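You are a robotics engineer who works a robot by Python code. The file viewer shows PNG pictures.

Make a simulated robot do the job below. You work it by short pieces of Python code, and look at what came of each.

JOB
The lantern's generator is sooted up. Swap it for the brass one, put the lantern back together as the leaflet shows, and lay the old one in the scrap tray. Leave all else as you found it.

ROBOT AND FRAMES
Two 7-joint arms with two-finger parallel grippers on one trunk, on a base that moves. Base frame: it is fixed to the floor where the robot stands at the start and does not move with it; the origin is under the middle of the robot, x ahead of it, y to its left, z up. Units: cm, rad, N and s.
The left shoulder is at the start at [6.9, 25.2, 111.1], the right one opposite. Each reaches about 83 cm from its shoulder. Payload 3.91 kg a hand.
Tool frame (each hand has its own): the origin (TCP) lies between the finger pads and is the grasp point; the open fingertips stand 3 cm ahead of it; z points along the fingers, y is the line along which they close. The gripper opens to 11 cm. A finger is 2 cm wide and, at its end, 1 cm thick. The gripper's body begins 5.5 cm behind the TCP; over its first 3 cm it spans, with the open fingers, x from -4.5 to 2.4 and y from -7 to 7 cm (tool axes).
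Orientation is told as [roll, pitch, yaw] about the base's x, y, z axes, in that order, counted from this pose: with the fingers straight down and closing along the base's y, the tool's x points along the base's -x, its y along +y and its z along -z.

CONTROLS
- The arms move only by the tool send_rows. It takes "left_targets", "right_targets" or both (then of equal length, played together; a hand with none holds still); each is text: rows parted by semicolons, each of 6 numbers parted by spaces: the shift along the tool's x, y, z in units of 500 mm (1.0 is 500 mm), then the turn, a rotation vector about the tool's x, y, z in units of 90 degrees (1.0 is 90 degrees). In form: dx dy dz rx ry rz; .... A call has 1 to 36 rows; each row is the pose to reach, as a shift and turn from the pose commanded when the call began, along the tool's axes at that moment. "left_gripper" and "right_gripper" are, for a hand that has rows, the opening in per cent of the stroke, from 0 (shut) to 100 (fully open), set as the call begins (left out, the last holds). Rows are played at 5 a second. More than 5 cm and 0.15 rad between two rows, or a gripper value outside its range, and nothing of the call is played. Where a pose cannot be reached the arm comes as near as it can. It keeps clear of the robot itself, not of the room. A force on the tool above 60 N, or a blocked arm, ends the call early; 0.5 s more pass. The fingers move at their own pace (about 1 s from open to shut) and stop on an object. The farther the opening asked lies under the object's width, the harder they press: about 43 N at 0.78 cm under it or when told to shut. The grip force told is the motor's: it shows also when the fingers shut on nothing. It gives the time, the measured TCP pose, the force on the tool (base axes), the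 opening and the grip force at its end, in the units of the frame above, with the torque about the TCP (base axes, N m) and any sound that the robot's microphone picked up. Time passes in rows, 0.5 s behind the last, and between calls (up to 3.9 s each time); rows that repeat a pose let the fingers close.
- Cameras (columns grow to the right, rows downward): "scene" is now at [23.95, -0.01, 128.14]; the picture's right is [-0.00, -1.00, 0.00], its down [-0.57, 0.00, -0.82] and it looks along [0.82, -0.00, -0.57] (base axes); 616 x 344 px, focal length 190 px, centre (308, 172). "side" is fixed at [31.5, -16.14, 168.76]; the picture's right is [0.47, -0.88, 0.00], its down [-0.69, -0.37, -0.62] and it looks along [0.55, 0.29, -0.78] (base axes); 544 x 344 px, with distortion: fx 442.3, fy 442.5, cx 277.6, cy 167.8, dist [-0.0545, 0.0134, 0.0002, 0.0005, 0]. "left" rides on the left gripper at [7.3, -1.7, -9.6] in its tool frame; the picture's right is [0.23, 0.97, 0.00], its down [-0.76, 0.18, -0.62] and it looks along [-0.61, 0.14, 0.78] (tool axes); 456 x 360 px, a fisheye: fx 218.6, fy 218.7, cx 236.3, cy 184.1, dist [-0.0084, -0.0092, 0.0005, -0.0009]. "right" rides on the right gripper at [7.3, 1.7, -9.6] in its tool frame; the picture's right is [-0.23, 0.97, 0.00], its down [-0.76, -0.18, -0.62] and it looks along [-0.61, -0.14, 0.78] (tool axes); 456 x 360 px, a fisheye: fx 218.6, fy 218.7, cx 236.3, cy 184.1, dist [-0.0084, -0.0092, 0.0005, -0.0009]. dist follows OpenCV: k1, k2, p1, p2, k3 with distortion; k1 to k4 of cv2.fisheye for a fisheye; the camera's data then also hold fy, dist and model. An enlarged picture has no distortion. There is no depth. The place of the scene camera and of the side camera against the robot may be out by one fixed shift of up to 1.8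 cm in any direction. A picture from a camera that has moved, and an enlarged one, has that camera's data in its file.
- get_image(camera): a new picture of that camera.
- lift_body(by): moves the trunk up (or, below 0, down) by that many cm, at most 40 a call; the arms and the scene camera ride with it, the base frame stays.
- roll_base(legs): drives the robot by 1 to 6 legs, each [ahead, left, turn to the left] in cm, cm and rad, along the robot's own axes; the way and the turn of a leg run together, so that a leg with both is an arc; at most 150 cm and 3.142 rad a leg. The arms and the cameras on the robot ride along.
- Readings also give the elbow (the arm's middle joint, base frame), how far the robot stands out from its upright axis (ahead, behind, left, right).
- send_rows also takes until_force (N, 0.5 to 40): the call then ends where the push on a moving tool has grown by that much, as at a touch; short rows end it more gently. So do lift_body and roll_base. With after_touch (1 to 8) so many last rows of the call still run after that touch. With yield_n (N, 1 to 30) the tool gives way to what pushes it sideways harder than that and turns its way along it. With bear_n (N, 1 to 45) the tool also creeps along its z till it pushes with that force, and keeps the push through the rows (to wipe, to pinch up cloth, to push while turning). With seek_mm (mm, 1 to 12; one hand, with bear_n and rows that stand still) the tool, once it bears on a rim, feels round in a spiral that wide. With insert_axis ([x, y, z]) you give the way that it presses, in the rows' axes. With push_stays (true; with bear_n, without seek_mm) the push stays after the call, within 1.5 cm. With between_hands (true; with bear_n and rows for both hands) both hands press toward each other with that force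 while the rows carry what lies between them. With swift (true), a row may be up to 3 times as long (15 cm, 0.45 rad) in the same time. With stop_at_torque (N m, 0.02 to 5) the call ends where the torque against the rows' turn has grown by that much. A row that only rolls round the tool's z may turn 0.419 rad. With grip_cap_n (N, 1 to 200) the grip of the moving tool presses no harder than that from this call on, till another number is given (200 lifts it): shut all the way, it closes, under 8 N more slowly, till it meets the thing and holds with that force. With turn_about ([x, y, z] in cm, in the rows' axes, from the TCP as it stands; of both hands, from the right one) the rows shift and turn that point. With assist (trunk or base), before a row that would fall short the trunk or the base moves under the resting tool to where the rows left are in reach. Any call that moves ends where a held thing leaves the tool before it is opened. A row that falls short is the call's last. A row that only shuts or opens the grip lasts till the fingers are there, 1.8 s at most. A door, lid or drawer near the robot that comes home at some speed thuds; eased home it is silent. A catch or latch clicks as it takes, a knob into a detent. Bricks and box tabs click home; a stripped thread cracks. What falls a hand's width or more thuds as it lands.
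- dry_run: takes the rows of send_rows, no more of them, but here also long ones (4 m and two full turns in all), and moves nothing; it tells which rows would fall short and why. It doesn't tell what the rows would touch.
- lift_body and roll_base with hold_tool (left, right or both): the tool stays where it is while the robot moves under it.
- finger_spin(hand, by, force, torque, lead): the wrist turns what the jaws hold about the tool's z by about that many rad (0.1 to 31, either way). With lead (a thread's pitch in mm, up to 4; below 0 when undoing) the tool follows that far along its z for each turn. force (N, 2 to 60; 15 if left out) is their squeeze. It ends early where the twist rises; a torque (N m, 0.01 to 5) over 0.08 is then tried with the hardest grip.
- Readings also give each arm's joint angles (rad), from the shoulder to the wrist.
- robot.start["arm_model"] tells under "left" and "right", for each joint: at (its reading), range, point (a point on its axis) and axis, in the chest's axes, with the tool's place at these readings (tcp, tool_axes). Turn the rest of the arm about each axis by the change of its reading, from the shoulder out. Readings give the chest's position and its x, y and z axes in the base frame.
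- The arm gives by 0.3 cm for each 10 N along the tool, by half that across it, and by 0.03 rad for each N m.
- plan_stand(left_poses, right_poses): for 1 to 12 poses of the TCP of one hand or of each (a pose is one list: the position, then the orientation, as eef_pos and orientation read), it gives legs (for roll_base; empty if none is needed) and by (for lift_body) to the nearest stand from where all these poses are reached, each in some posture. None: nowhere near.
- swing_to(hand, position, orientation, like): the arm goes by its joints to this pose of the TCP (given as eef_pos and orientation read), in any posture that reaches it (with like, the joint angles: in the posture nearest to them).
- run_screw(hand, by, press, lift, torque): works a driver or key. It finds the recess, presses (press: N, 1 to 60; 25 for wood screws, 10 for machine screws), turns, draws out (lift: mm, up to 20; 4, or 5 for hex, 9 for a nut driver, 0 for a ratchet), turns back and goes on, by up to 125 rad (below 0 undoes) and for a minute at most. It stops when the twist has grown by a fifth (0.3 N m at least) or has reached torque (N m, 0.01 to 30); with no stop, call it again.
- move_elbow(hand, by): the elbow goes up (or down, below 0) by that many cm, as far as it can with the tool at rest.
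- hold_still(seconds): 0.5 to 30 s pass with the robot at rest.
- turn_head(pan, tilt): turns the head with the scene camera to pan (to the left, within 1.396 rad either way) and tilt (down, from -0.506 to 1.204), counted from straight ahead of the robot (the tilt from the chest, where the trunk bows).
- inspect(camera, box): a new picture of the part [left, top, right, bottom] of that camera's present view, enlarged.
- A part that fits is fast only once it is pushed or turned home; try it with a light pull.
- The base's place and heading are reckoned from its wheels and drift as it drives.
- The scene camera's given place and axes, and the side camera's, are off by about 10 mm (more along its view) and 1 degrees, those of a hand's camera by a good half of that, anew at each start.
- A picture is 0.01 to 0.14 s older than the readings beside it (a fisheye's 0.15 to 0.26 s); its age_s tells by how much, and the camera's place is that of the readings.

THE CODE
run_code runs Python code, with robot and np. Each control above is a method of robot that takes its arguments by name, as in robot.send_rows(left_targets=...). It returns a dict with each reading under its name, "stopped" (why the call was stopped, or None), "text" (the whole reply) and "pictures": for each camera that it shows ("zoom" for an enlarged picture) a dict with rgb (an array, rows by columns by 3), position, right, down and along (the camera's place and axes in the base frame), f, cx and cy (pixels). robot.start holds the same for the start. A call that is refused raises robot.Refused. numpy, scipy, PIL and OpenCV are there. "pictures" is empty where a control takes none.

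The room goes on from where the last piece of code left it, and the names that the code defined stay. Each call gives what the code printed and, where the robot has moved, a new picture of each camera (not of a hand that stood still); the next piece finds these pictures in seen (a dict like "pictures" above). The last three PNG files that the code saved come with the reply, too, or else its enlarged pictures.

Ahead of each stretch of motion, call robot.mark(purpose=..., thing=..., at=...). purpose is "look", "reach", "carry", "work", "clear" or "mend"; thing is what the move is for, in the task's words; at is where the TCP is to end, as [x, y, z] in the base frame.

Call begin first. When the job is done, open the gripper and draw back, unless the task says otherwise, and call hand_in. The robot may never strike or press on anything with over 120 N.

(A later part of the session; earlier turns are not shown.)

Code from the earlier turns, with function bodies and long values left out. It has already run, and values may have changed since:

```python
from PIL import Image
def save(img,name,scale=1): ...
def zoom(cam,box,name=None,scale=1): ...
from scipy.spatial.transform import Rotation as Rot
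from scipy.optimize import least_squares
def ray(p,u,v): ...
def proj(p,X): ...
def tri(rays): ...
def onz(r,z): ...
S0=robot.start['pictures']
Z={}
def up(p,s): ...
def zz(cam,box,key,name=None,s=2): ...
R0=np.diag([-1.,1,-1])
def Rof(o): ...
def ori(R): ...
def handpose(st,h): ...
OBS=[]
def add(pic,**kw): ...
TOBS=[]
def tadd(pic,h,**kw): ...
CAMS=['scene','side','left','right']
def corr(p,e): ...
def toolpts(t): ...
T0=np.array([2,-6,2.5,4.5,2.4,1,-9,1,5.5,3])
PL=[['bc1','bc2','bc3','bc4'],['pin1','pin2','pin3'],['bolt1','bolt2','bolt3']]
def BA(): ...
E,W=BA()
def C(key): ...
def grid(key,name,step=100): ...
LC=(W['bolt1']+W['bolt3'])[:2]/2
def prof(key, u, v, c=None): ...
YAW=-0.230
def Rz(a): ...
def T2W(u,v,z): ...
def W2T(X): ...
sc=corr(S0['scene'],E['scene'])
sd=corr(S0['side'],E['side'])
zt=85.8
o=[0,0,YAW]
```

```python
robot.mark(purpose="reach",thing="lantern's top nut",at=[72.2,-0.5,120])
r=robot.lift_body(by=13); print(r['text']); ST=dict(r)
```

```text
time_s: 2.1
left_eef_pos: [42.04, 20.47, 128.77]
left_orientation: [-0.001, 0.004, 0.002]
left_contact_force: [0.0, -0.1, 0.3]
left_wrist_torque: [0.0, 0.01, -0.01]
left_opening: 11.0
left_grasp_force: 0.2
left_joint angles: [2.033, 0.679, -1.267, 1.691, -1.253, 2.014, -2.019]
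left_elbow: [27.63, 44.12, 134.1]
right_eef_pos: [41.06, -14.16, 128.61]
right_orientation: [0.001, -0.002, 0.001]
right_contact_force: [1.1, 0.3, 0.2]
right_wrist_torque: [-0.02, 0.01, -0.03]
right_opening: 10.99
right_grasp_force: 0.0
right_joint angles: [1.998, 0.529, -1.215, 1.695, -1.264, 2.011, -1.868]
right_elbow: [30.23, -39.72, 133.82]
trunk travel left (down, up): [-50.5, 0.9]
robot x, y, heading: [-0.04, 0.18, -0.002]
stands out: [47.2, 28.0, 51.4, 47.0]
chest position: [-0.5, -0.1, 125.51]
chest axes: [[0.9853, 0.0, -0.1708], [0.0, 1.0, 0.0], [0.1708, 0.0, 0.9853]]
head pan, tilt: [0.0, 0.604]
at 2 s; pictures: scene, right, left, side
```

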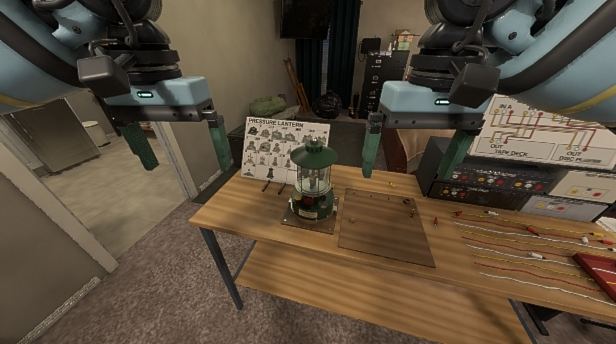

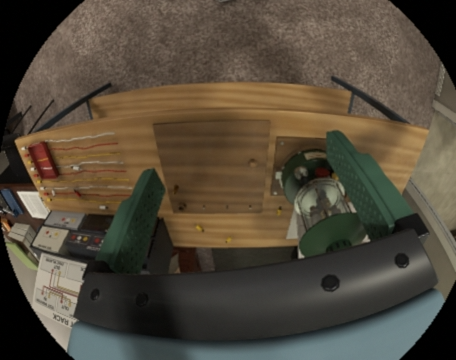

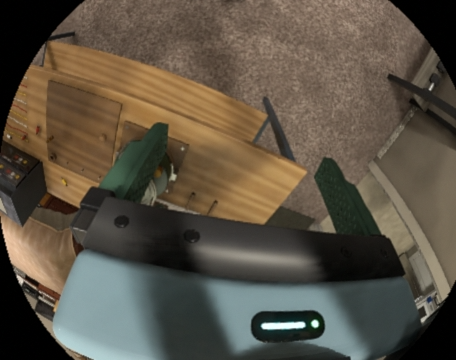

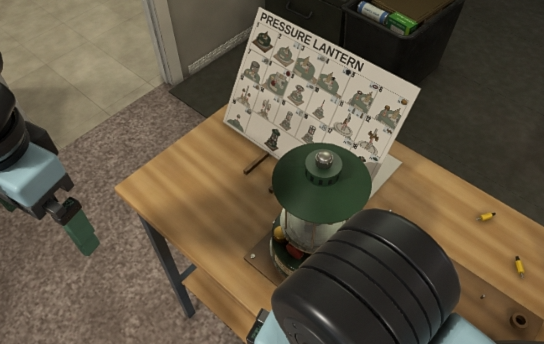

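```python
AM=robot.start['arm_model']
def fk(h,q,full=False):
    m=AM[h];R=np.eye(3);t=np.zeros(3);P=[];A=[]
    for i in range(7):
        a=np.array(m['axis'][i],float);a/=np.linalg.norm(a);p=np.array(m['point'][i],float)
        P.append(R@p+t);A.append(R@a)
        Ri=Rot.from_rotvec(a*(q[i]-m['at'][i])).as_matrix()
        t=R@(p-Ri@p)+t;R=R@Ri
    X=R@np.array(m['tcp'])+t;Rt=R@np.array(m['tool_axes']).T
    return (X,Rt,np.array(P),np.array(A)) if full else (X,Rt)
def chest(st): return np.array(st['chest position']),np.array(st['chest axes']).T
cp,cR=chest(ST)
for h in('left','right'):
    X,R=fk(h,ST[h+'_joint angles']);print(cp+cR@X,ST[h+'_eef_pos'],ori(cR@R))
def ik(h,X,R,cp,cR,q0,w=0.02):
    Xc=cR.T@(X-cp);Rc=cR.T@R;rg=np.array(AM[h]['range']);mid=rg.mean(1);half=(rg[:,1]-rg[:,0])/2
    def f(q):
        x,r=fk(h,q);return np.r_[x-Xc,20*Rot.from_matrix(r@Rc.T).as_rotvec(),w*((q-mid)/half)**3*10]
    s=least_squares(f,np.clip(q0,rg[:,0]+1e-3,rg[:,1]-1e-3),bounds=(rg[:,0],rg[:,1]))
    return s.x,np.linalg.norm(s.fun[:6]),np.min(np.minimum(s.x-rg[:,0],rg[:,1]-s.x))
def RT(yaw=0,tilt=0):
    # table-frame yaw, tilt: fingers lean forward (away from robot) by tilt
    return Rz(YAW+yaw)@Rot.from_rotvec([0,-tilt,0]).as_matrix()@R0
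poses=[('right',(0,0,119),0,0),('right',(0,0,123),0,0),('right',(0,-5.5,131),0,0),('right',(0,-5.5,131),.8,0),('right',(-5.5,0,131),1.57,0),('right',(-2,0,103),0.3,.9),('right',(6,-38,90),0,.9),('right',(6,-28,97),0,0),('right',(-8,-34,90),0,0),
('left',(0,0,122),0,0),('left',(0,5.5,131),0,0),('left',(-6,33,91),0,0),('left',(-3,0,105),0,1.1),('left',(-3,0,124),0,1.1)]
for su,sv in[(-48,-3),(-44,-3),(-40,-3)]:
    B=T2W(su,sv,0);cp2=B+Rz(YAW)@np.array([-.5,0,125.5]);cR2=Rz(YAW)@cR
    print(su,sv)
    for h,p,y,t in poses:
        q,e,m=ik(h,T2W(*p),RT(y,t),cp2,cR2,np.array(ST[h+'_joint angles']));print('  ',h,p,y,t,q.round(2),round(e,2),round(m,2))
print(seen['scene']['position'])
```

```text
[ 42.18   20.367 128.951] [42.04, 20.47, 128.77] [-0.002  0.006  0.002]
[ 41.087 -14.277 128.713] [41.06, -14.16, 128.61] [-0.     0.     0.002]
-48 -3
   right (0, 0, 119) 0 0 [ 2.11  0.05 -1.73  1.22 -1.18  1.57 -2.  ] 0.0 0.43
   right (0, 0, 123) 0 0 [ 2.18  0.03 -1.72  1.15 -1.11  1.63 -2.04] 0.0 0.38
   right (0, -5.5, 131) 0 0 [ 2.33  0.12 -1.74  1.12 -1.01  1.74 -2.14] 0.0 0.27
   right (0, -5.5, 131) 0.8 0 [ 2.27  0.13 -1.63  1.12 -1.1   1.8  -2.91] 0.0 0.09
   right (-5.5, 0, 131) 1.57 0 [ 1.97  0.06 -1.1   1.47 -1.42  2.01 -3.  ] 5.8 0.0
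   right (-2, 0, 103) 0.3 0.9 [ 1.78  0.24 -1.94  1.99 -2.63  1.28 -1.36] 0.0 0.23
   right (6, -38, 90) 0 0.9 [ 0.62  0.93 -0.79  1.76 -2.86  0.8  -2.21] 0.01 0.0
   right (6, -28, 97) 0 0 [ 1.65  0.65 -1.71  1.37 -1.61  1.37 -2.41] 0.0 0.59
   right (-8, -34, 90) 0 0 [ 1.4   1.04 -1.64  1.9  -1.86  1.29 -2.23] 0.0 0.61
   left (0, 0, 122) 0 0 [ 2.18  0.21 -1.74  1.34 -1.14  1.6  -2.04] 0.0 0.41
   left (0, 5.5, 131) 0 0 [ 2.34  0.28 -1.76  1.26 -1.02  1.74 -2.18] 0.0 0.27
   left (-6, 33, 91) 0 0 [ 1.41  1.1  -1.61  1.8  -1.8   1.28 -2.41] 0.0 0.59
   left (-3, 0, 105) 0 1.1 [ 2.    0.13 -2.19  2.12 -2.64  1.56 -0.86] 0.0 0.23
   left (-3, 0, 124) 0 1.1 [ 2.32  0.3  -1.85  2.16 -2.22  1.52 -1.19] 0.0 0.35
-44 -3
   right (0, 0, 119) 0 0 [ 2.14  0.1  -1.72  1.41 -1.16  1.54 -1.87] 0.0 0.47
   right (0, 0, 123) 0 0 [ 2.22  0.09 -1.71  1.35 -1.09  1.59 -1.91] 0.0 0.42
   right (0, -5.5, 131) 0 0 [ 2.36  0.19 -1.71  1.32 -0.98  1.71 -2.02] 0.0 0.3
   right (0, -5.5, 131) 0.8 0 [ 2.3   0.2  -1.61  1.32 -1.06  1.77 -2.78] 0.0 0.22
   right (-5.5, 0, 131) 1.57 0 [ 1.99  0.07 -1.11  1.53 -1.34  2.01 -3.  ] 3.57 0.0
   right (-2, 0, 103) 0.3 0.9 [ 1.83  0.2  -1.99  2.11 -2.63  1.37 -1.24] 0.0 0.23
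   right (6, -38, 90) 0 0.9 [ 0.25  0.71 -0.29  1.9  -2.86  0.91 -2.58] 0.02 0.0
   right (6, -28, 97) 0 0 [ 1.65  0.74 -1.71  1.58 -1.64  1.37 -2.3 ] 0.0 0.64
   right (-8, -34, 90) 0 0 [ 1.34  1.12 -1.61  2.04 -1.92  1.3  -2.16] 0.0 0.47
   left (0, 0, 122) 0 0 [ 2.21  0.26 -1.72  1.52 -1.12  1.57 -1.92] 0.0 0.43
   left (0, 5.5, 131) 0 0 [ 2.37  0.36 -1.72  1.45 -0.99  1.72 -2.05] 0.0 0.29
   left (-6, 33, 91) 0 0 [ 1.35  1.19 -1.57  1.95 -1.85  1.29 -2.34] 0.0 0.57
   left (-3, 0, 105) 0 1.1 [ 2.05  0.05 -2.23  2.23 -2.58  1.64 -0.72] 0.0 0.29
   left (-3, 0, 124) 0 1.1 [ 2.39  0.27 -1.85  2.27 -2.15  1.57 -1.08] 0.0 0.24
-40 -3
   right (0, 0, 119) 0 0 [ 2.17  0.14 -1.7   1.58 -1.15  1.51 -1.74] 0.0 0.5
   right (0, 0, 123) 0 0 [ 2.24  0.13 -1.68  1.52 -1.07  1.56 -1.78] 0.0 0.45
   right (0, -5.5, 131) 0 0 [ 2.39  0.25 -1.67  1.49 -0.95  1.69 -1.89] 0.0 0.32
   right (0, -5.5, 131) 0.8 0 [ 2.32  0.25 -1.58  1.49 -1.02  1.74 -2.66] 0.0 0.26
   right (-5.5, 0, 131) 1.57 0 [ 2.02  0.07 -1.11  1.59 -1.27  2.01 -3.  ] 1.36 0.0
   right (-2, 0, 103) 0.3 0.9 [ 1.88  0.13 -2.04  2.21 -2.62  1.45 -1.1 ] 0.0 0.25
   right (6, -38, 90) 0 0.9 [ 0.07  0.53 -0.05  2.03 -2.86  0.97 -2.82] 0.03 0.0
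   right (6, -28, 97) 0 0 [ 1.65  0.83 -1.71  1.76 -1.68  1.37 -2.19] 0.0 0.63
   right (-8, -34, 90) 0 0 [ 1.25  1.19 -1.57  2.18 -1.99  1.31 -2.1 ] 0.0 0.33
   left (0, 0, 122) 0 0 [ 2.23  0.3  -1.7   1.68 -1.1   1.55 -1.8 ] 0.0 0.46
   left (0, 5.5, 131) 0 0 [ 2.4   0.41 -1.68  1.61 -0.97  1.71 -1.94] 0.0 0.3
   left (-6, 33, 91) 0 0 [ 1.25  1.28 -1.5   2.09 -1.9   1.29 -2.29] 0.0 0.43
   left (-3, 0, 105) 0 1.1 [ 2.1  -0.05 -2.25  2.32 -2.5   1.71 -0.57] 0.0 0.19
   left (-3, 0, 124) 0 1.1 [ 2.46  0.22 -1.82  2.36 -2.07  1.61 -0.96] 0.0 0.15
[ 14.24  -0.01 143.26]
at 2 s; pictures: none, as the robot has not moved
```

```python
from PIL import ImageDraw
EP=0
def stnow(): return {a:ST[a] for a in ('left_eef_pos','left_orientation','right_eef_pos','right_orientation')}
def rawpic(cam): return robot.get_image(camera=cam)['pictures'][cam]
cnt=[0]
def zat(cam,X,half_cm,key=None,raw=None,s=2,name=None,minpx=0):
    raw=raw or rawpic(cam); c=corr(raw,E[cam]); uv=proj(c,X)[0]
    d=np.linalg.norm(np.array(X)-c['position']); h=max(half_cm/d*raw['f'],minpx); H,Wd=raw['rgb'].shape[:2]
    if not(0<uv[0]<Wd and 0<uv[1]<H): return None
    box=[max(0,uv[0]-h),max(0,uv[1]-h),min(Wd,uv[0]+h),min(H,uv[1]+h)]
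    if key is None: cnt[0]+=1; key='z%d'%cnt[0]
    p=zz(cam,box,key,name,s); p['st']=stnow(); p['ep']=EP
    return key
MON=[]
def montage(items,name='a.png',T=200,cols=6):
    # items: (cam,pointname); tile centred on prediction
    MON.clear(); raws={}; tiles=[]
    for cam,n in items:
        if cam not in raws: raws[cam]=rawpic(cam)
        k=zat(cam,W[n],2,raw=raws[cam],minpx=raws[cam]['rgb'].shape[0]/12)
        if k is None: continue
        uv=np.round(proj(C(k),W[n])[0]).astype(int)
        im=Image.fromarray(Z[k]['rgb']).crop((uv[0]-T//2,uv[1]-T//2,uv[0]+T//2,uv[1]+T//2))
        d=ImageDraw.Draw(im)
        for a,b in((0,T//2-30),(T//2+30,T)): d.line([(a,T//2),(b,T//2)],fill=(0,255,255)); d.line([(T//2,a),(T//2,b)],fill=(0,255,255))
        d.text((2,2),'%d %s %s'%(len(MON),cam,n),fill=(255,255,0)); tiles.append(im); MON.append((k,n,uv-T//2))
    rows=(len(tiles)+cols-1)//cols; M=Image.new('RGB',(cols*T,rows*T))
    for i,t in enumerate(tiles): M.paste(t,((i%cols)*T,(i//cols)*T))
    M.save(name)
def madd(lst,T=200,cols=6):
    for u,v in lst:
        i=int(v//T)*cols+int(u//T);k,n,o=MON[i];OBS.append((k,n,o[0]+u%T,o[1]+v%T))
N=['bolt1','bolt2','bolt3','pin1','pin2','pin3','bc1','bc2','bc3','bc4','gen','labTR']
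montage([('right',n) for n in N]+[('left',n) for n in N]+[('scene',n) for n in N])
```

```text
at 2 s; pictures: a.png
```

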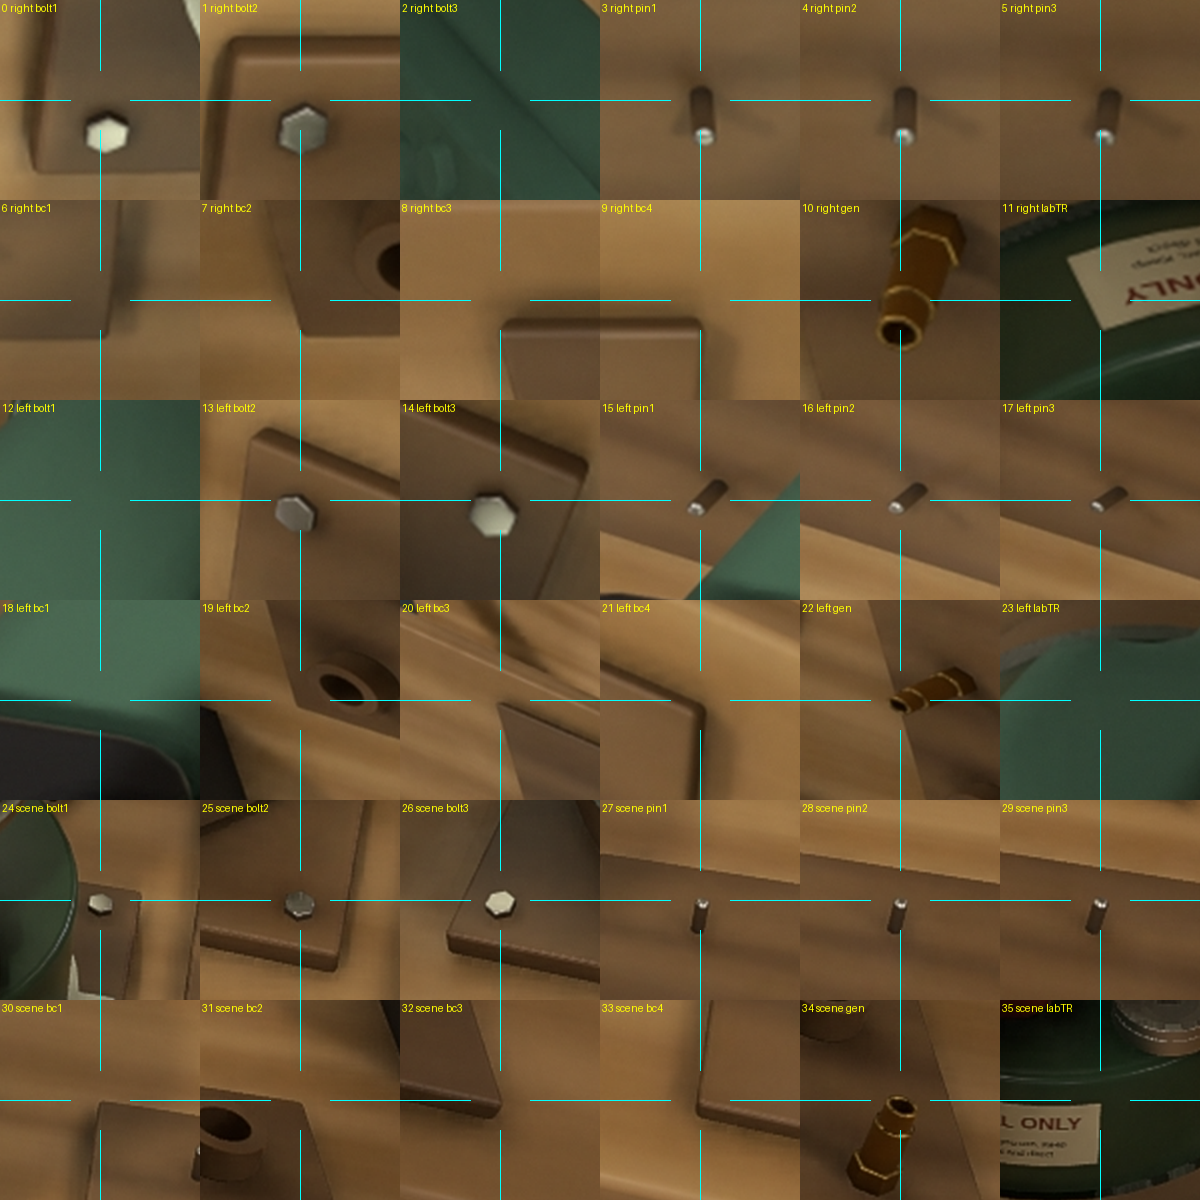

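```python
madd([(106,135),(303,131),(704,136),(904,136),(1104,137),(106,338),(303,336),(501,333),(701,332),(899,333),(1104,329),
(294,514),(493,517),(696,509),(896,507),(1098,506),(297,707),(497,705),(700,714),(899,705),
(100,903),(299,903),(500,902),(702,903),(901,903),(1101,903),(101,1102),(301,1103),(502,1104),(698,1104),(901,1106),(1101,1104)])
E,W=BA()
for c in ('left','right'):
    p=rawpic(c);P,R=handpose(ST,c);print(c,R.T@(p['position']-P),R.T@p['along'],R.T@p['down'])
    p=S0[c];P,R=handpose(robot.start,c);print(c,R.T@(p['position']-P),R.T@p['along'],R.T@p['down'])
```

```text
{'scene': array([-0.895, -0.663,  1.857,  0.013, -0.007, -0.013]), 'side': array([-1.654, -0.764,  0.214, -0.003,  0.001, -0.003]), 'left': array([-0.677,  0.394, -0.416,  0.006, -0.004,  0.003]), 'right': array([-0.423, -0.782,  0.951,  0.   , -0.001,  0.009])}
[ 2.289 -6.409  2.514  4.587  2.413  0.659 -8.804  0.948  5.593  2.994]
bc1 [ 87.875 -16.732  85.77 ] [0.232 0.088 0.174]
bc2 [ 80.933 -46.294  85.766] [0.217 0.178 0.175]
bc3 [ 48.981 -38.76   85.772] [0.104 0.129 0.174]
bc4 [55.945 -9.147 85.772] [0.116 0.049 0.173]
bolt1 [ 79.335 -11.1    86.518] [0.186 0.066 0.162]
bolt2 [62.381 -7.079 86.525] [0.128 0.045 0.161]
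bolt3 [66.407  9.851 86.525] [0.141 0.046 0.162]
boss [ 66.829 -15.836  87.465] [0.174 0.078 0.207]
gen [ 70.058 -40.266  89.133] [0.204 0.181 0.23 ]
labBR [64.482 -2.175 90.379] [0.165 0.045 0.191]
labTR [64.523 -2.149 92.934] [0.156 0.041 0.184]
pin1 [ 83.288 -19.728  87.077] [0.217 0.093 0.199]
pin2 [ 81.53  -27.071  87.072] [0.214 0.114 0.199]
pin3 [ 79.813 -34.398  87.07 ] [0.211 0.138 0.2  ]
pump [66.82  -4.237 97.826] [0.159 0.042 0.179]
ring [ 78.173 -41.809  86.994] [0.232 0.19  0.271]
out ('r_board', 'pin1', 680, 583) [0.657 4.718]
out ('r_board', 'pin2', 562, 583) [0.181 5.089]
out ('r_board', 'pin3', 443, 583) [0.65 5.72]
out ('sc_board', 'ring', 683, 192) [-0.673  2.499]
out ('r_board', 'ring', 324, 585) [0.823 4.985]
out ('sc_board', 'boss', 324, 306) [1.645 2.254]
out ('r_board', 'boss', 695, 386) [0.415 6.651]
out ('sc_board', 'gen', 744, 250) [-0.131  2.589]
out ('r_board', 'gen', 281, 527) [0.88  4.715]
out ('r_board', 'bc1', 738, 599) [-1.092  6.144]
out ('r_board', 'bc2', 283, 604) [0.964 5.167]
out ('r_board', 'bc3', 126, 166) [0.999 7.589]
out ('r_board', 'bc4', 795, 163) [-0.157  6.091]
out ('r_board', 'bolt1', 808, 514) [0.581 5.134]
out ('r_board', 'bolt2', 854, 277) [0.532 5.37 ]
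out ('l_board', 'bc4', 498, 652) [0.781 2.169]
out ('l_board', 'boss', 455, 729) [-0.797  2.541]
out ('sc_base', 'pump', 766, 172) [0.088 5.368]
out ('r_lan', 'bolt2', 155, 183) [-0.096  8.315]
out ('r_lan', 'bolt1', 82, 546) [1.421 9.267]
out ('r_lan', 'labTR', 380, 339) [0.893 7.771]
out ('r_lan', 'labBR', 353, 281) [-0.52  8.33]
out ('r_lan', 'pump', 360, 542) [0.169 2.181]
out ('z14', 'bolt2', np.int64(513), np.int64(517)) [ 1.689 -1.701]
out ('z20', 'bc2', np.int64(563), np.int64(503)) [-2.582 -0.597]
out ('z21', 'bc3', np.int64(416), np.int64(748)) [ 0.389 -2.442]
out ('z33', 'bc3', np.int64(619), np.int64(349)) [2.441 0.227]
out ('sc_rf', 'right', 'fmn', 742, 642) [-2.925 -0.492]
left [ 7.073 -1.636 -9.8  ] [-0.607  0.14   0.783] [-0.762  0.178 -0.622]
left [ 7.316 -1.707 -9.494] [-0.607  0.141  0.782] [-0.762  0.177 -0.623]
right [ 7.189  1.667 -9.633] [-0.606 -0.141  0.783] [-0.763 -0.177 -0.622]
right [ 7.088  1.837 -9.669] [-0.605 -0.142  0.783] [-0.762 -0.18  -0.622]
at 2 s; pictures: none, as the robot has not moved
```

```python
def camR(p):
    U,_,Vt=np.linalg.svd(np.stack([p['right'],p['down'],p['along']],1));return U@Vt
def camdir(p,u,v): return camR(p).T@ray(p,u,v)[1]
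def orth(M):
    U,_,Vt=np.linalg.svd(M);return U@Vt
MNT={'left':(np.array([7.3,-1.7,-9.6]),None),'right':(np.array([7.3,1.7,-9.6]),None)}
for h,s in(('left',-1),('right',1)):
    al=np.array([-7.3,-1.7*s,9.42]);al/=np.linalg.norm(al)
    rt=np.array([-1.7*s,7.3,0]);rt/=np.linalg.norm(rt)
    MNT[h]=(MNT[h][0],np.stack([rt,np.cross(al,rt),al],1));print(MNT[h][1].T)
def skey(p): return (p['cam'],)+tuple(np.round(np.r_[p['position'],p['along']],3)) if p['cam']!='side' else ('side',)
TS=np.array([2,2,2,2,2,2,2,.1,.1,.1])
SOL={}
def BA(verbose=True,show=None):
    global E,W,NS,EPO,TP
    names=sorted({o[1] for o in OBS});idx={n:i for i,n in enumerate(names)}
    sts=sorted({skey(Z[o[0]]) for o in OBS+TOBS},key=str);sid={s:i for i,s in enumerate(sts)}
    nE=max(Z[o[0]]['ep'] for o in OBS+TOBS)+1
    X0=np.array([W[n] if n in W else tri([ray(C(a),u,v) for a,n2,u,v in OBS if n2==n])[0] for n in names])
    def pack(L):
        return dict(P=np.array([Z[o[0]]['position'] for o in L]),R=np.array([camR(Z[o[0]]) for o in L]),d=np.array([camdir(Z[o[0]],o[-2],o[-1]) for o in L]),
          c=np.array([CAMS.index(Z[o[0]]['cam']) for o in L]),s=np.array([sid[skey(Z[o[0]])] for o in L]),ep=np.array([0 if Z[o[0]]['cam']=='side' else Z[o[0]]['ep'] for o in L]),
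          sg=np.array([np.hypot(1.5/Z[o[0]]['f'],.0003) for o in L]))
    A=pack(OBS);A['i']=np.array([idx[o[1]] for o in OBS])
    own=[o for o in TOBS if Z[o[0]]['cam']==o[1]];oth=[o for o in TOBS if Z[o[0]]['cam']!=o[1]]
    Bo=pack(own);Bo['P']=np.array([MNT[o[1]][0] for o in own]);Bo['R']=np.array([MNT[o[1]][1] for o in own])
    Bt=pack(oth);hs=sorted({(o[1],)+tuple(Z[o[0]]['st'][o[1]+'_eef_pos']) for o in oth});Bt['h']=np.array([hs.index((o[1],)+tuple(Z[o[0]]['st'][o[1]+'_eef_pos'])) for o in oth])
    HP=np.array([handpose(Z[o[0]]['st'],o[1])[0] for o in oth]);HR=np.array([handpose(Z[o[0]]['st'],o[1])[1] for o in oth])
    nS=len(sts);nH=len(hs);o1=34;o2=o1+6*nS;o3=o2+6*nH;o4=o3+3*nE
    ssig=np.array([{'side':[1e-3]*3+[1e-5]*3,'scene':[.08]*3+[.002]*3}.get(s[0],[.1]*3+[.004]*3) for s in sts])
    csig=np.array([[1.3]*3+[.015]*3]*2+[[.5]*3+[.009]*3]*2)
    def ang(B,X,e,k=1):
        c=np.einsum('nji,nj->ni',B['R'],X-B['P'])-e[:,:3]
        c=Rot.from_rotvec(-e[:,3:]).apply(c);c/=np.linalg.norm(c,axis=1)[:,None]
        return ((c-B['d'])/(k*B['sg'][:,None])).ravel()
    def res(x):
        Ec=x[:24].reshape(4,6);t=x[24:34];Ns=x[o1:o2].reshape(-1,6);Hn=x[o2:o3].reshape(-1,6);Ep=x[o3:o4].reshape(-1,3);X=x[o4:].reshape(-1,3)
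        ep=Ep[A['ep']];Xw=X[A['i']]-np.r_[LC0,0]
        Xw=Rot.from_rotvec(np.c_[np.zeros((len(ep),2)),ep[:,2]]).apply(Xw)+np.r_[LC0,0]+np.c_[ep[:,:2],np.zeros(len(ep))]
        tp=toolpts(t)
        hn=Hn[Bt['h']];Xt=HP+hn[:,:3]+np.einsum('nij,nj->ni',HR,Rot.from_rotvec(hn[:,3:]).apply(np.array([tp[o[2]] for o in oth])))
        r=[ang(A,Xw,Ec[A['c']]+Ns[A['s']]),ang(Bo,np.array([tp[o[2]] for o in own]),Ec[Bo['c']],1.3),ang(Bt,Xt,Ec[Bt['c']]+Ns[Bt['s']],1.5),
           (Ec/csig).ravel(),(t-T0)/TS,(Ns/ssig).ravel(),(Hn/np.array([.12]*3+[.004]*3)).ravel(),Ep[0]/1e-4,(Ep[1:]/[2,2,.03]).ravel()]
        for g in PL:
            z=X[[idx[n] for n in g],2];r.append((z-z.mean())/.02)
        return np.concatenate(r)
    x0=np.r_[np.concatenate([E[c] for c in CAMS]),T0,np.zeros(o4-o1),X0.ravel()]
    s=least_squares(res,x0,x_scale='jac');s=least_squares(res,s.x,loss='soft_l1',f_scale=2.5,x_scale='jac')
    sd=np.sqrt(np.diag(np.linalg.inv(s.jac.T@s.jac)));x=s.x
    E=dict(zip(CAMS,x[:24].reshape(4,6)));W.update(zip(names,x[o4:].reshape(-1,3)));NS=dict(zip(sts,x[o1:o2].reshape(-1,6)));EPO=x[o3:o4].reshape(-1,3);TP=x[24:34]
    if verbose:
        for i,c in enumerate(CAMS):print(c,E[c],sd[6*i:6*i+6])
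        print('tool',TP,'ep',EPO[1:]);print('hand noise',x[o2:o3].reshape(-1,6))
        for k in sts:print(k[:4],NS[k])
    for i,n in enumerate(names):
        if show is None or n in show:print(n,W[n],sd[o4+3*i:o4+3+3*i])
    r=res(x)
    for i,o in enumerate(OBS+own+oth):
        if np.linalg.norm(r[3*i:3*i+3])>3:print('out',o,r[3*i:3*i+3])
LC0=LC.copy()
BA()
```

```text
[[ 0.227  0.974  0.   ]
 [-0.762  0.177 -0.623]
 [-0.606  0.141  0.783]]
[[-0.227  0.974  0.   ]
 [-0.762 -0.177 -0.623]
 [-0.606 -0.141  0.783]]
scene [-0.796 -0.79   1.896  0.011 -0.009 -0.012] [0.122 0.149 0.14  0.003 0.003 0.002]
side [-1.15  -1.232  0.675 -0.011 -0.006 -0.   ] [0.429 0.501 0.334 0.006 0.005 0.003]
left [-0.677  0.32  -0.342  0.004 -0.007  0.003] [0.035 0.085 0.115 0.004 0.003 0.003]
right [-0.267 -0.645  0.994 -0.001  0.001  0.006] [0.034 0.082 0.109 0.004 0.003 0.003]
tool [ 2.269 -6.403  2.518  4.593  2.395  0.66  -8.803  0.951  5.594  2.98 ] ep []
hand noise [[ 0.03  -0.053  0.058 -0.    -0.     0.   ]
 [ 0.028 -0.029  0.023 -0.     0.001  0.002]]
('left', np.float64(34.63), np.float64(18.83), np.float64(125.51)) [-0.002  0.022  0.004 -0.002 -0.    -0.   ]
('left', np.float64(35.01), np.float64(18.83), np.float64(138.6)) [ 0.083 -0.046 -0.062  0.002  0.001  0.   ]
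('right', np.float64(33.73), np.float64(-12.33), np.float64(125.44)) [ 0.004  0.019 -0.003 -0.004 -0.001 -0.001]
('right', np.float64(33.85), np.float64(-12.51), np.float64(138.23)) [-0.021 -0.059  0.085  0.005 -0.001  0.001]
('scene', np.float64(14.24), np.float64(-0.01), np.float64(143.26)) [ 0.002 -0.033  0.015  0.    -0.    -0.001]
('scene', np.float64(23.95), np.float64(-0.01), np.float64(128.14)) [-0.005  0.03  -0.008  0.     0.     0.   ]
('side',) [-0. -0.  0. -0. -0. -0.]
bc1 [ 87.099 -16.439  86.239] [0.371 0.185 0.266]
bc2 [ 80.32  -45.643  86.24 ] [0.348 0.316 0.266]
bc3 [ 48.803 -38.3    86.238] [0.178 0.232 0.265]
bc4 [55.653 -9.008 86.237] [0.189 0.115 0.264]
bolt1 [ 78.75  -10.904  86.939] [0.304 0.152 0.254]
bolt2 [62.045 -6.959 86.943] [0.209 0.116 0.253]
bolt3 [66.004  9.843 86.944] [0.233 0.11  0.254]
boss [ 66.445 -15.608  87.852] [0.26  0.152 0.279]
gen [ 69.421 -39.562  89.822] [0.309 0.285 0.319]
labBR [64.178 -2.109 90.706] [0.243 0.11  0.266]
labTR [64.191 -2.088 93.279] [0.221 0.105 0.24 ]
pin1 [ 82.519 -19.389  87.652] [0.335 0.186 0.278]
pin2 [ 80.802 -26.633  87.652] [0.329 0.214 0.279]
pin3 [ 79.126 -33.859  87.651] [0.324 0.248 0.279]
pump [66.471 -4.182 98.367] [0.243 0.107 0.229]
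ring [ 77.488 -41.116  87.696] [0.358 0.308 0.328]
at 2 s; pictures: none, as the robot has not moved
```

```python
LC=(W['bolt1']+W['bolt3'])[:2]/2
B=T2W(-45,-3,0)[:2]-np.array(ST['robot x, y, heading'][:2]);th=YAW-ST['robot x, y, heading'][2]
V=np.array([[np.sin(th)/th,-(1-np.cos(th))/th],[(1-np.cos(th))/th,np.sin(th)/th]]);al=np.linalg.solve(V,B);print(al,th)
robot.mark(purpose="reach",thing="lantern's top nut",at=[72.3,-0.5,120])
r=robot.roll_base(legs=[[float(al[0]),float(al[1]),float(th)]]); print(r['text'])
r=robot.turn_head(pan=0.0,tilt=0.9); print(r['text']); ST=dict(r); EP=1
```

```text
[27.042  9.782] -0.228
time_s: 4.7
left_eef_pos: [72.92, 16.98, 128.99]
left_orientation: [-0.002, 0.001, -0.229]
left_contact_force: [0.6, 0.0, -0.3]
left_wrist_torque: [0.05, -0.01, -0.03]
left_opening: 11.0
left_grasp_force: 0.1
left_joint angles: [2.037, 0.679, -1.265, 1.693, -1.253, 2.014, -2.018]
left_elbow: [64.12, 42.96, 134.15]
right_eef_pos: [64.06, -16.44, 128.78]
right_orientation: [0.002, 0.0, -0.226]
right_contact_force: [-0.3, -0.4, 0.1]
right_wrist_torque: [-0.02, -0.02, 0.0]
right_opening: 10.99
right_grasp_force: 0.1
right_joint angles: [2.0, 0.529, -1.215, 1.693, -1.262, 2.011, -1.866]
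right_elbow: [47.83, -38.75, 133.89]
trunk travel left (down, up): [-50.4, 1.1]
robot x, y, heading: [27.58, 6.55, -0.233]
stands out: [46.8, 28.0, 51.4, 47.0]
chest position: [26.75, 6.68, 125.48]
chest axes: [[0.9602, -0.2226, -0.1684], [0.2259, 0.9741, 0.0003], [0.164, -0.0383, 0.9857]]
head pan, tilt: [-0.002, 0.604]
time_s: 5.9
left_eef_pos: [73.03, 17.08, 129.04]
left_orientation: [-0.002, 0.001, -0.229]
left_contact_force: [-0.1, 0.2, 1.1]
left_wrist_torque: [0.01, -0.04, -0.02]
left_opening: 11.0
left_grasp_force: 0.0
left_joint angles: [2.037, 0.679, -1.267, 1.693, -1.253, 2.014, -2.018]
left_elbow: [64.12, 42.96, 134.15]
right_eef_pos: [64.17, -16.41, 128.71]
right_orientation: [0.002, 0.002, -0.226]
right_contact_force: [0.4, -0.4, -0.6]
right_wrist_torque: [0.03, -0.01, -0.01]
right_opening: 10.99
right_grasp_force: 0.0
right_joint angles: [2.0, 0.529, -1.215, 1.693, -1.262, 2.011, -1.866]
right_elbow: [48.05, -38.75, 133.91]
trunk travel left (down, up): [-50.4, 1.1]
robot x, y, heading: [27.59, 6.55, -0.233]
stands out: [46.9, 28.0, 51.4, 47.0]
chest position: [26.84, 6.75, 125.46]
chest axes: [[0.9601, -0.2227, -0.1691], [0.2259, 0.9741, 0.0], [0.1647, -0.0382, 0.9856]]
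head pan, tilt: [-0.002, 0.901]
at 6 s; pictures: scene, right, left, side
```

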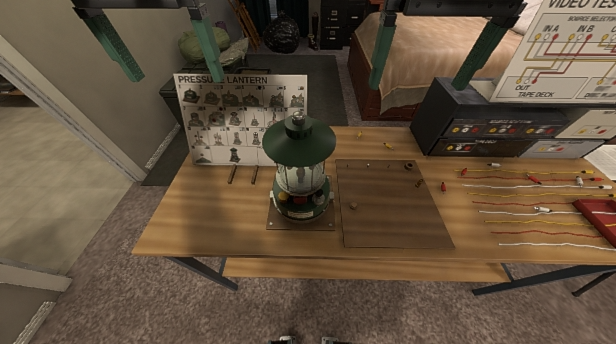

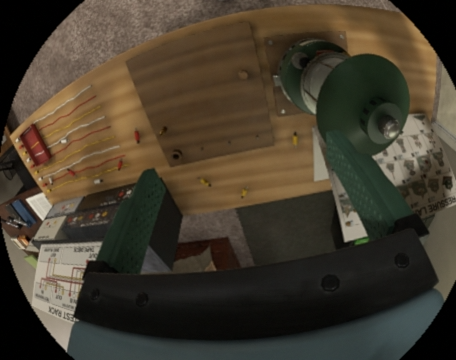

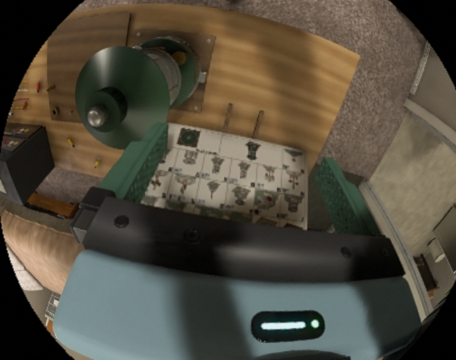

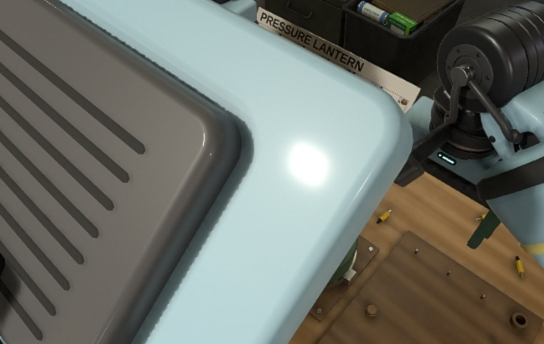

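```python
p=zz('left',[150,120,230,200],'lf4');save(p['rgb'][::-1,::-1],'b.png')
N=['bolt1','bolt2','bolt3','pin1','pin2','pin3','bc1','bc2','bc3','bc4','gen','labTR']
montage([('right',n) for n in N]+[('left',n) for n in N]+[('scene',n) for n in N])
```

```text
at 6 s; pictures: b.png, a.png
```

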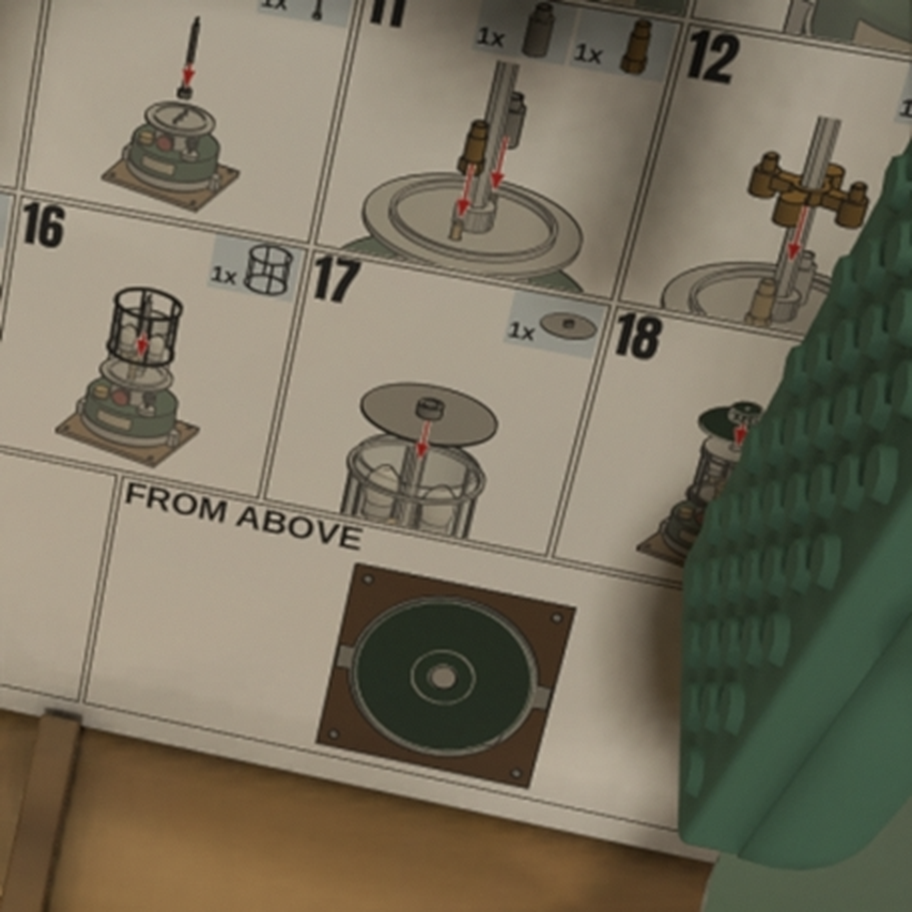

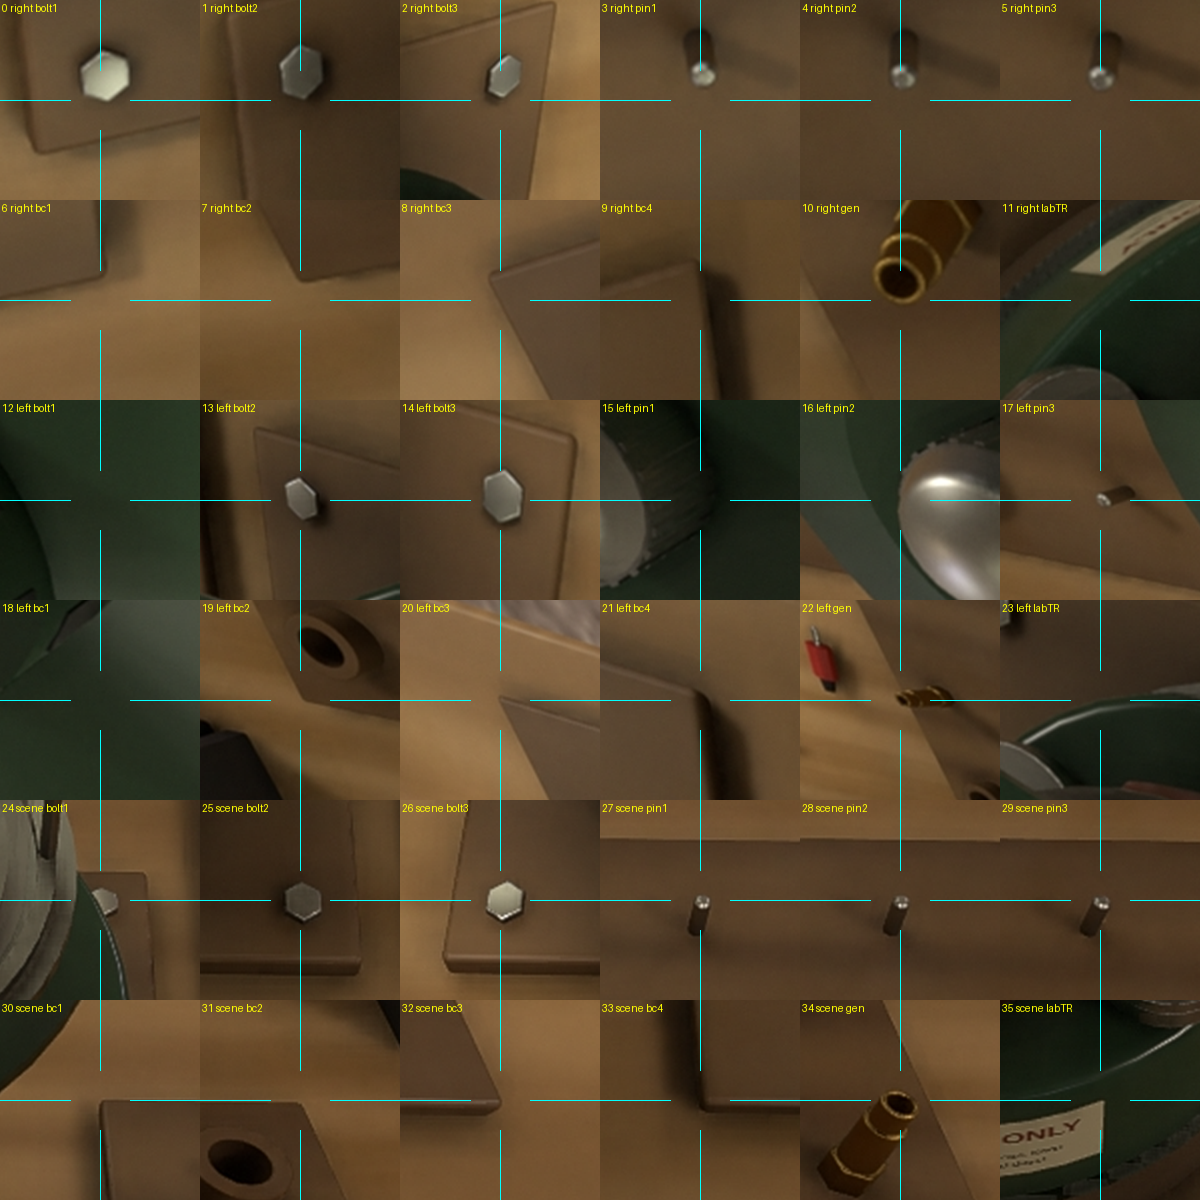

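```python
madd([(105,75),(301,73),(506,76),(703,74),(903,76),(1102,78),(106,276),(301,281),(489,279),(700,269),(899,280),(1095,273),
(301,498),(502,496),(1103,499),(305,699),(500,698),(700,695),(905,699),
(303,901),(505,901),(702,902),(901,902),(1102,902),(101,1101),(300,1103),(501,1103),(704,1102),(899,1105),(1104,1102)])
BA()
```

```text
scene [-0.81  -0.736  1.858  0.013 -0.009 -0.012] [0.11  0.128 0.13  0.002 0.002 0.002]
side [-1.205 -0.969  0.676 -0.008 -0.006 -0.   ] [0.401 0.439 0.287 0.005 0.005 0.003]
left [-0.665  0.284 -0.342  0.003 -0.008  0.002] [0.032 0.075 0.113 0.003 0.002 0.002]
right [-0.267 -0.694  1.    -0.004  0.001  0.008] [0.031 0.073 0.108 0.003 0.003 0.003]
tool [ 2.291 -6.386  2.519  4.594  2.422  0.66  -8.786  0.953  5.595  2.993] ep [[-0.075 -0.07   0.001]]
hand noise [[ 0.027 -0.042  0.076 -0.    -0.     0.001]
 [ 0.021 -0.022  0.021 -0.     0.001  0.002]]
('left', np.float64(34.63), np.float64(18.83), np.float64(125.51)) [-0.001  0.025  0.005 -0.002  0.     0.   ]
('left', np.float64(35.01), np.float64(18.83), np.float64(138.6)) [ 0.075 -0.047 -0.06   0.002  0.001  0.001]
('left', np.float64(65.64), np.float64(17.01), np.float64(138.57)) [-0.002 -0.012 -0.018  0.001 -0.002 -0.001]
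('right', np.float64(33.73), np.float64(-12.33), np.float64(125.44)) [ 0.018 -0.001 -0.01  -0.003  0.    -0.001]
('right', np.float64(33.85), np.float64(-12.51), np.float64(138.23)) [-0.023 -0.118  0.073  0.006 -0.     0.001]
('right', np.float64(57.43), np.float64(-13.0), np.float64(138.31)) [-0.011  0.054  0.044 -0.003 -0.002  0.001]
('scene', np.float64(14.24), np.float64(-0.01), np.float64(143.26)) [ 0.014 -0.02   0.047  0.    -0.    -0.   ]
('scene', np.float64(23.95), np.float64(-0.01), np.float64(128.14)) [ 0.005  0.026  0.017  0.    -0.     0.001]
('scene', np.float64(39.31), np.float64(3.83), np.float64(140.13)) [-0.021 -0.008 -0.059 -0.     0.    -0.001]
('side',) [-0. -0.  0. -0. -0. -0.]
bc1 [ 87.06  -16.386  86.372] [0.261 0.158 0.234]
bc2 [ 80.227 -45.523  86.373] [0.252 0.254 0.235]
bc3 [ 48.745 -38.139  86.376] [0.144 0.192 0.234]
bc4 [55.627 -8.952 86.368] [0.143 0.1   0.233]
bolt1 [ 78.734 -10.86   87.04 ] [0.219 0.133 0.229]
bolt2 [62.032 -6.917 87.043] [0.158 0.102 0.228]
bolt3 [65.996  9.846 87.044] [0.177 0.098 0.229]
boss [ 66.412 -15.557  87.955] [0.206 0.132 0.259]
gen [ 69.355 -39.453  89.9  ] [0.202 0.211 0.237]
labBR [64.152 -2.084 90.802] [0.199 0.099 0.25 ]
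labTR [64.143 -2.078 93.38 ] [0.166 0.093 0.214]
pin1 [ 82.461 -19.34   87.776] [0.236 0.156 0.237]
pin2 [ 80.752 -26.561  87.773] [0.233 0.176 0.238]
pin3 [ 79.061 -33.773  87.773] [0.231 0.2   0.238]
pump [66.419 -4.161 98.457] [0.205 0.097 0.215]
ring [ 77.417 -41.013  87.812] [0.284 0.255 0.301]
out ('z48', 'labTR', np.int64(392), np.int64(512)) [ 2.988  0.312 -0.849]
at 6 s; pictures: none, as the robot has not moved
```

```python
def C(key):
    p=Z[key];return corr(p,E[p['cam']]+NS.get(skey(p),0))
def Wc(n):
    e=EPO[EP];return Rz(e[2])@(W[n]-np.r_[LC0,0])+np.r_[LC0+e[:2],0]
LC=(Wc('bolt1')+Wc('bolt3'))[:2]/2
d=Wc('bolt1')-Wc('bolt2')+0;d2=Wc('bolt3')-Wc('bolt2');YAW=(np.arctan2(d[1],d[0])+np.arctan2(-d2[0],d2[1]))/2;print(LC,YAW)
def circ(c,r,n=90):
    a=np.linspace(0,2*np.pi,n,endpoint=False);return np.array(c)+np.c_[r*np.cos(a),r*np.sin(a),0*a]
def overlay(key,circs=(),pts=(),name=None,col=(255,0,255)):
    im=Image.fromarray(Z[key]['rgb']).copy();d=ImageDraw.Draw(im);c=C(key)
    for (u,v,z,r) in circs:
        for x,y in proj(c,circ(T2W(u,v,z),r,60)): d.ellipse([x-1,y-1,x+1,y+1],fill=col)
    for X in pts:
        x,y=proj(c,X)[0];d.line([x-6,y,x+6,y],fill=(0,255,255));d.line([x,y-6,x,y+6],fill=(0,255,255))
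    if name: im.save(name)
    return im
CI=[(0,0,116.2,2.78),(0,0,117.55,1.3),(0,0,111.9,7.97)]
for cam,nm in(('right','a.png'),('left','b.png'),('scene','c.png')):
    k=zat(cam,T2W(0,0,116),5);overlay(k,CI,[T2W(0,0,118.45)],nm);print(k)
```

```text
[72.291 -0.576] -0.23078455564825384
z73
z74
z75
at 6 s; pictures: a.png, b.png, c.png
```

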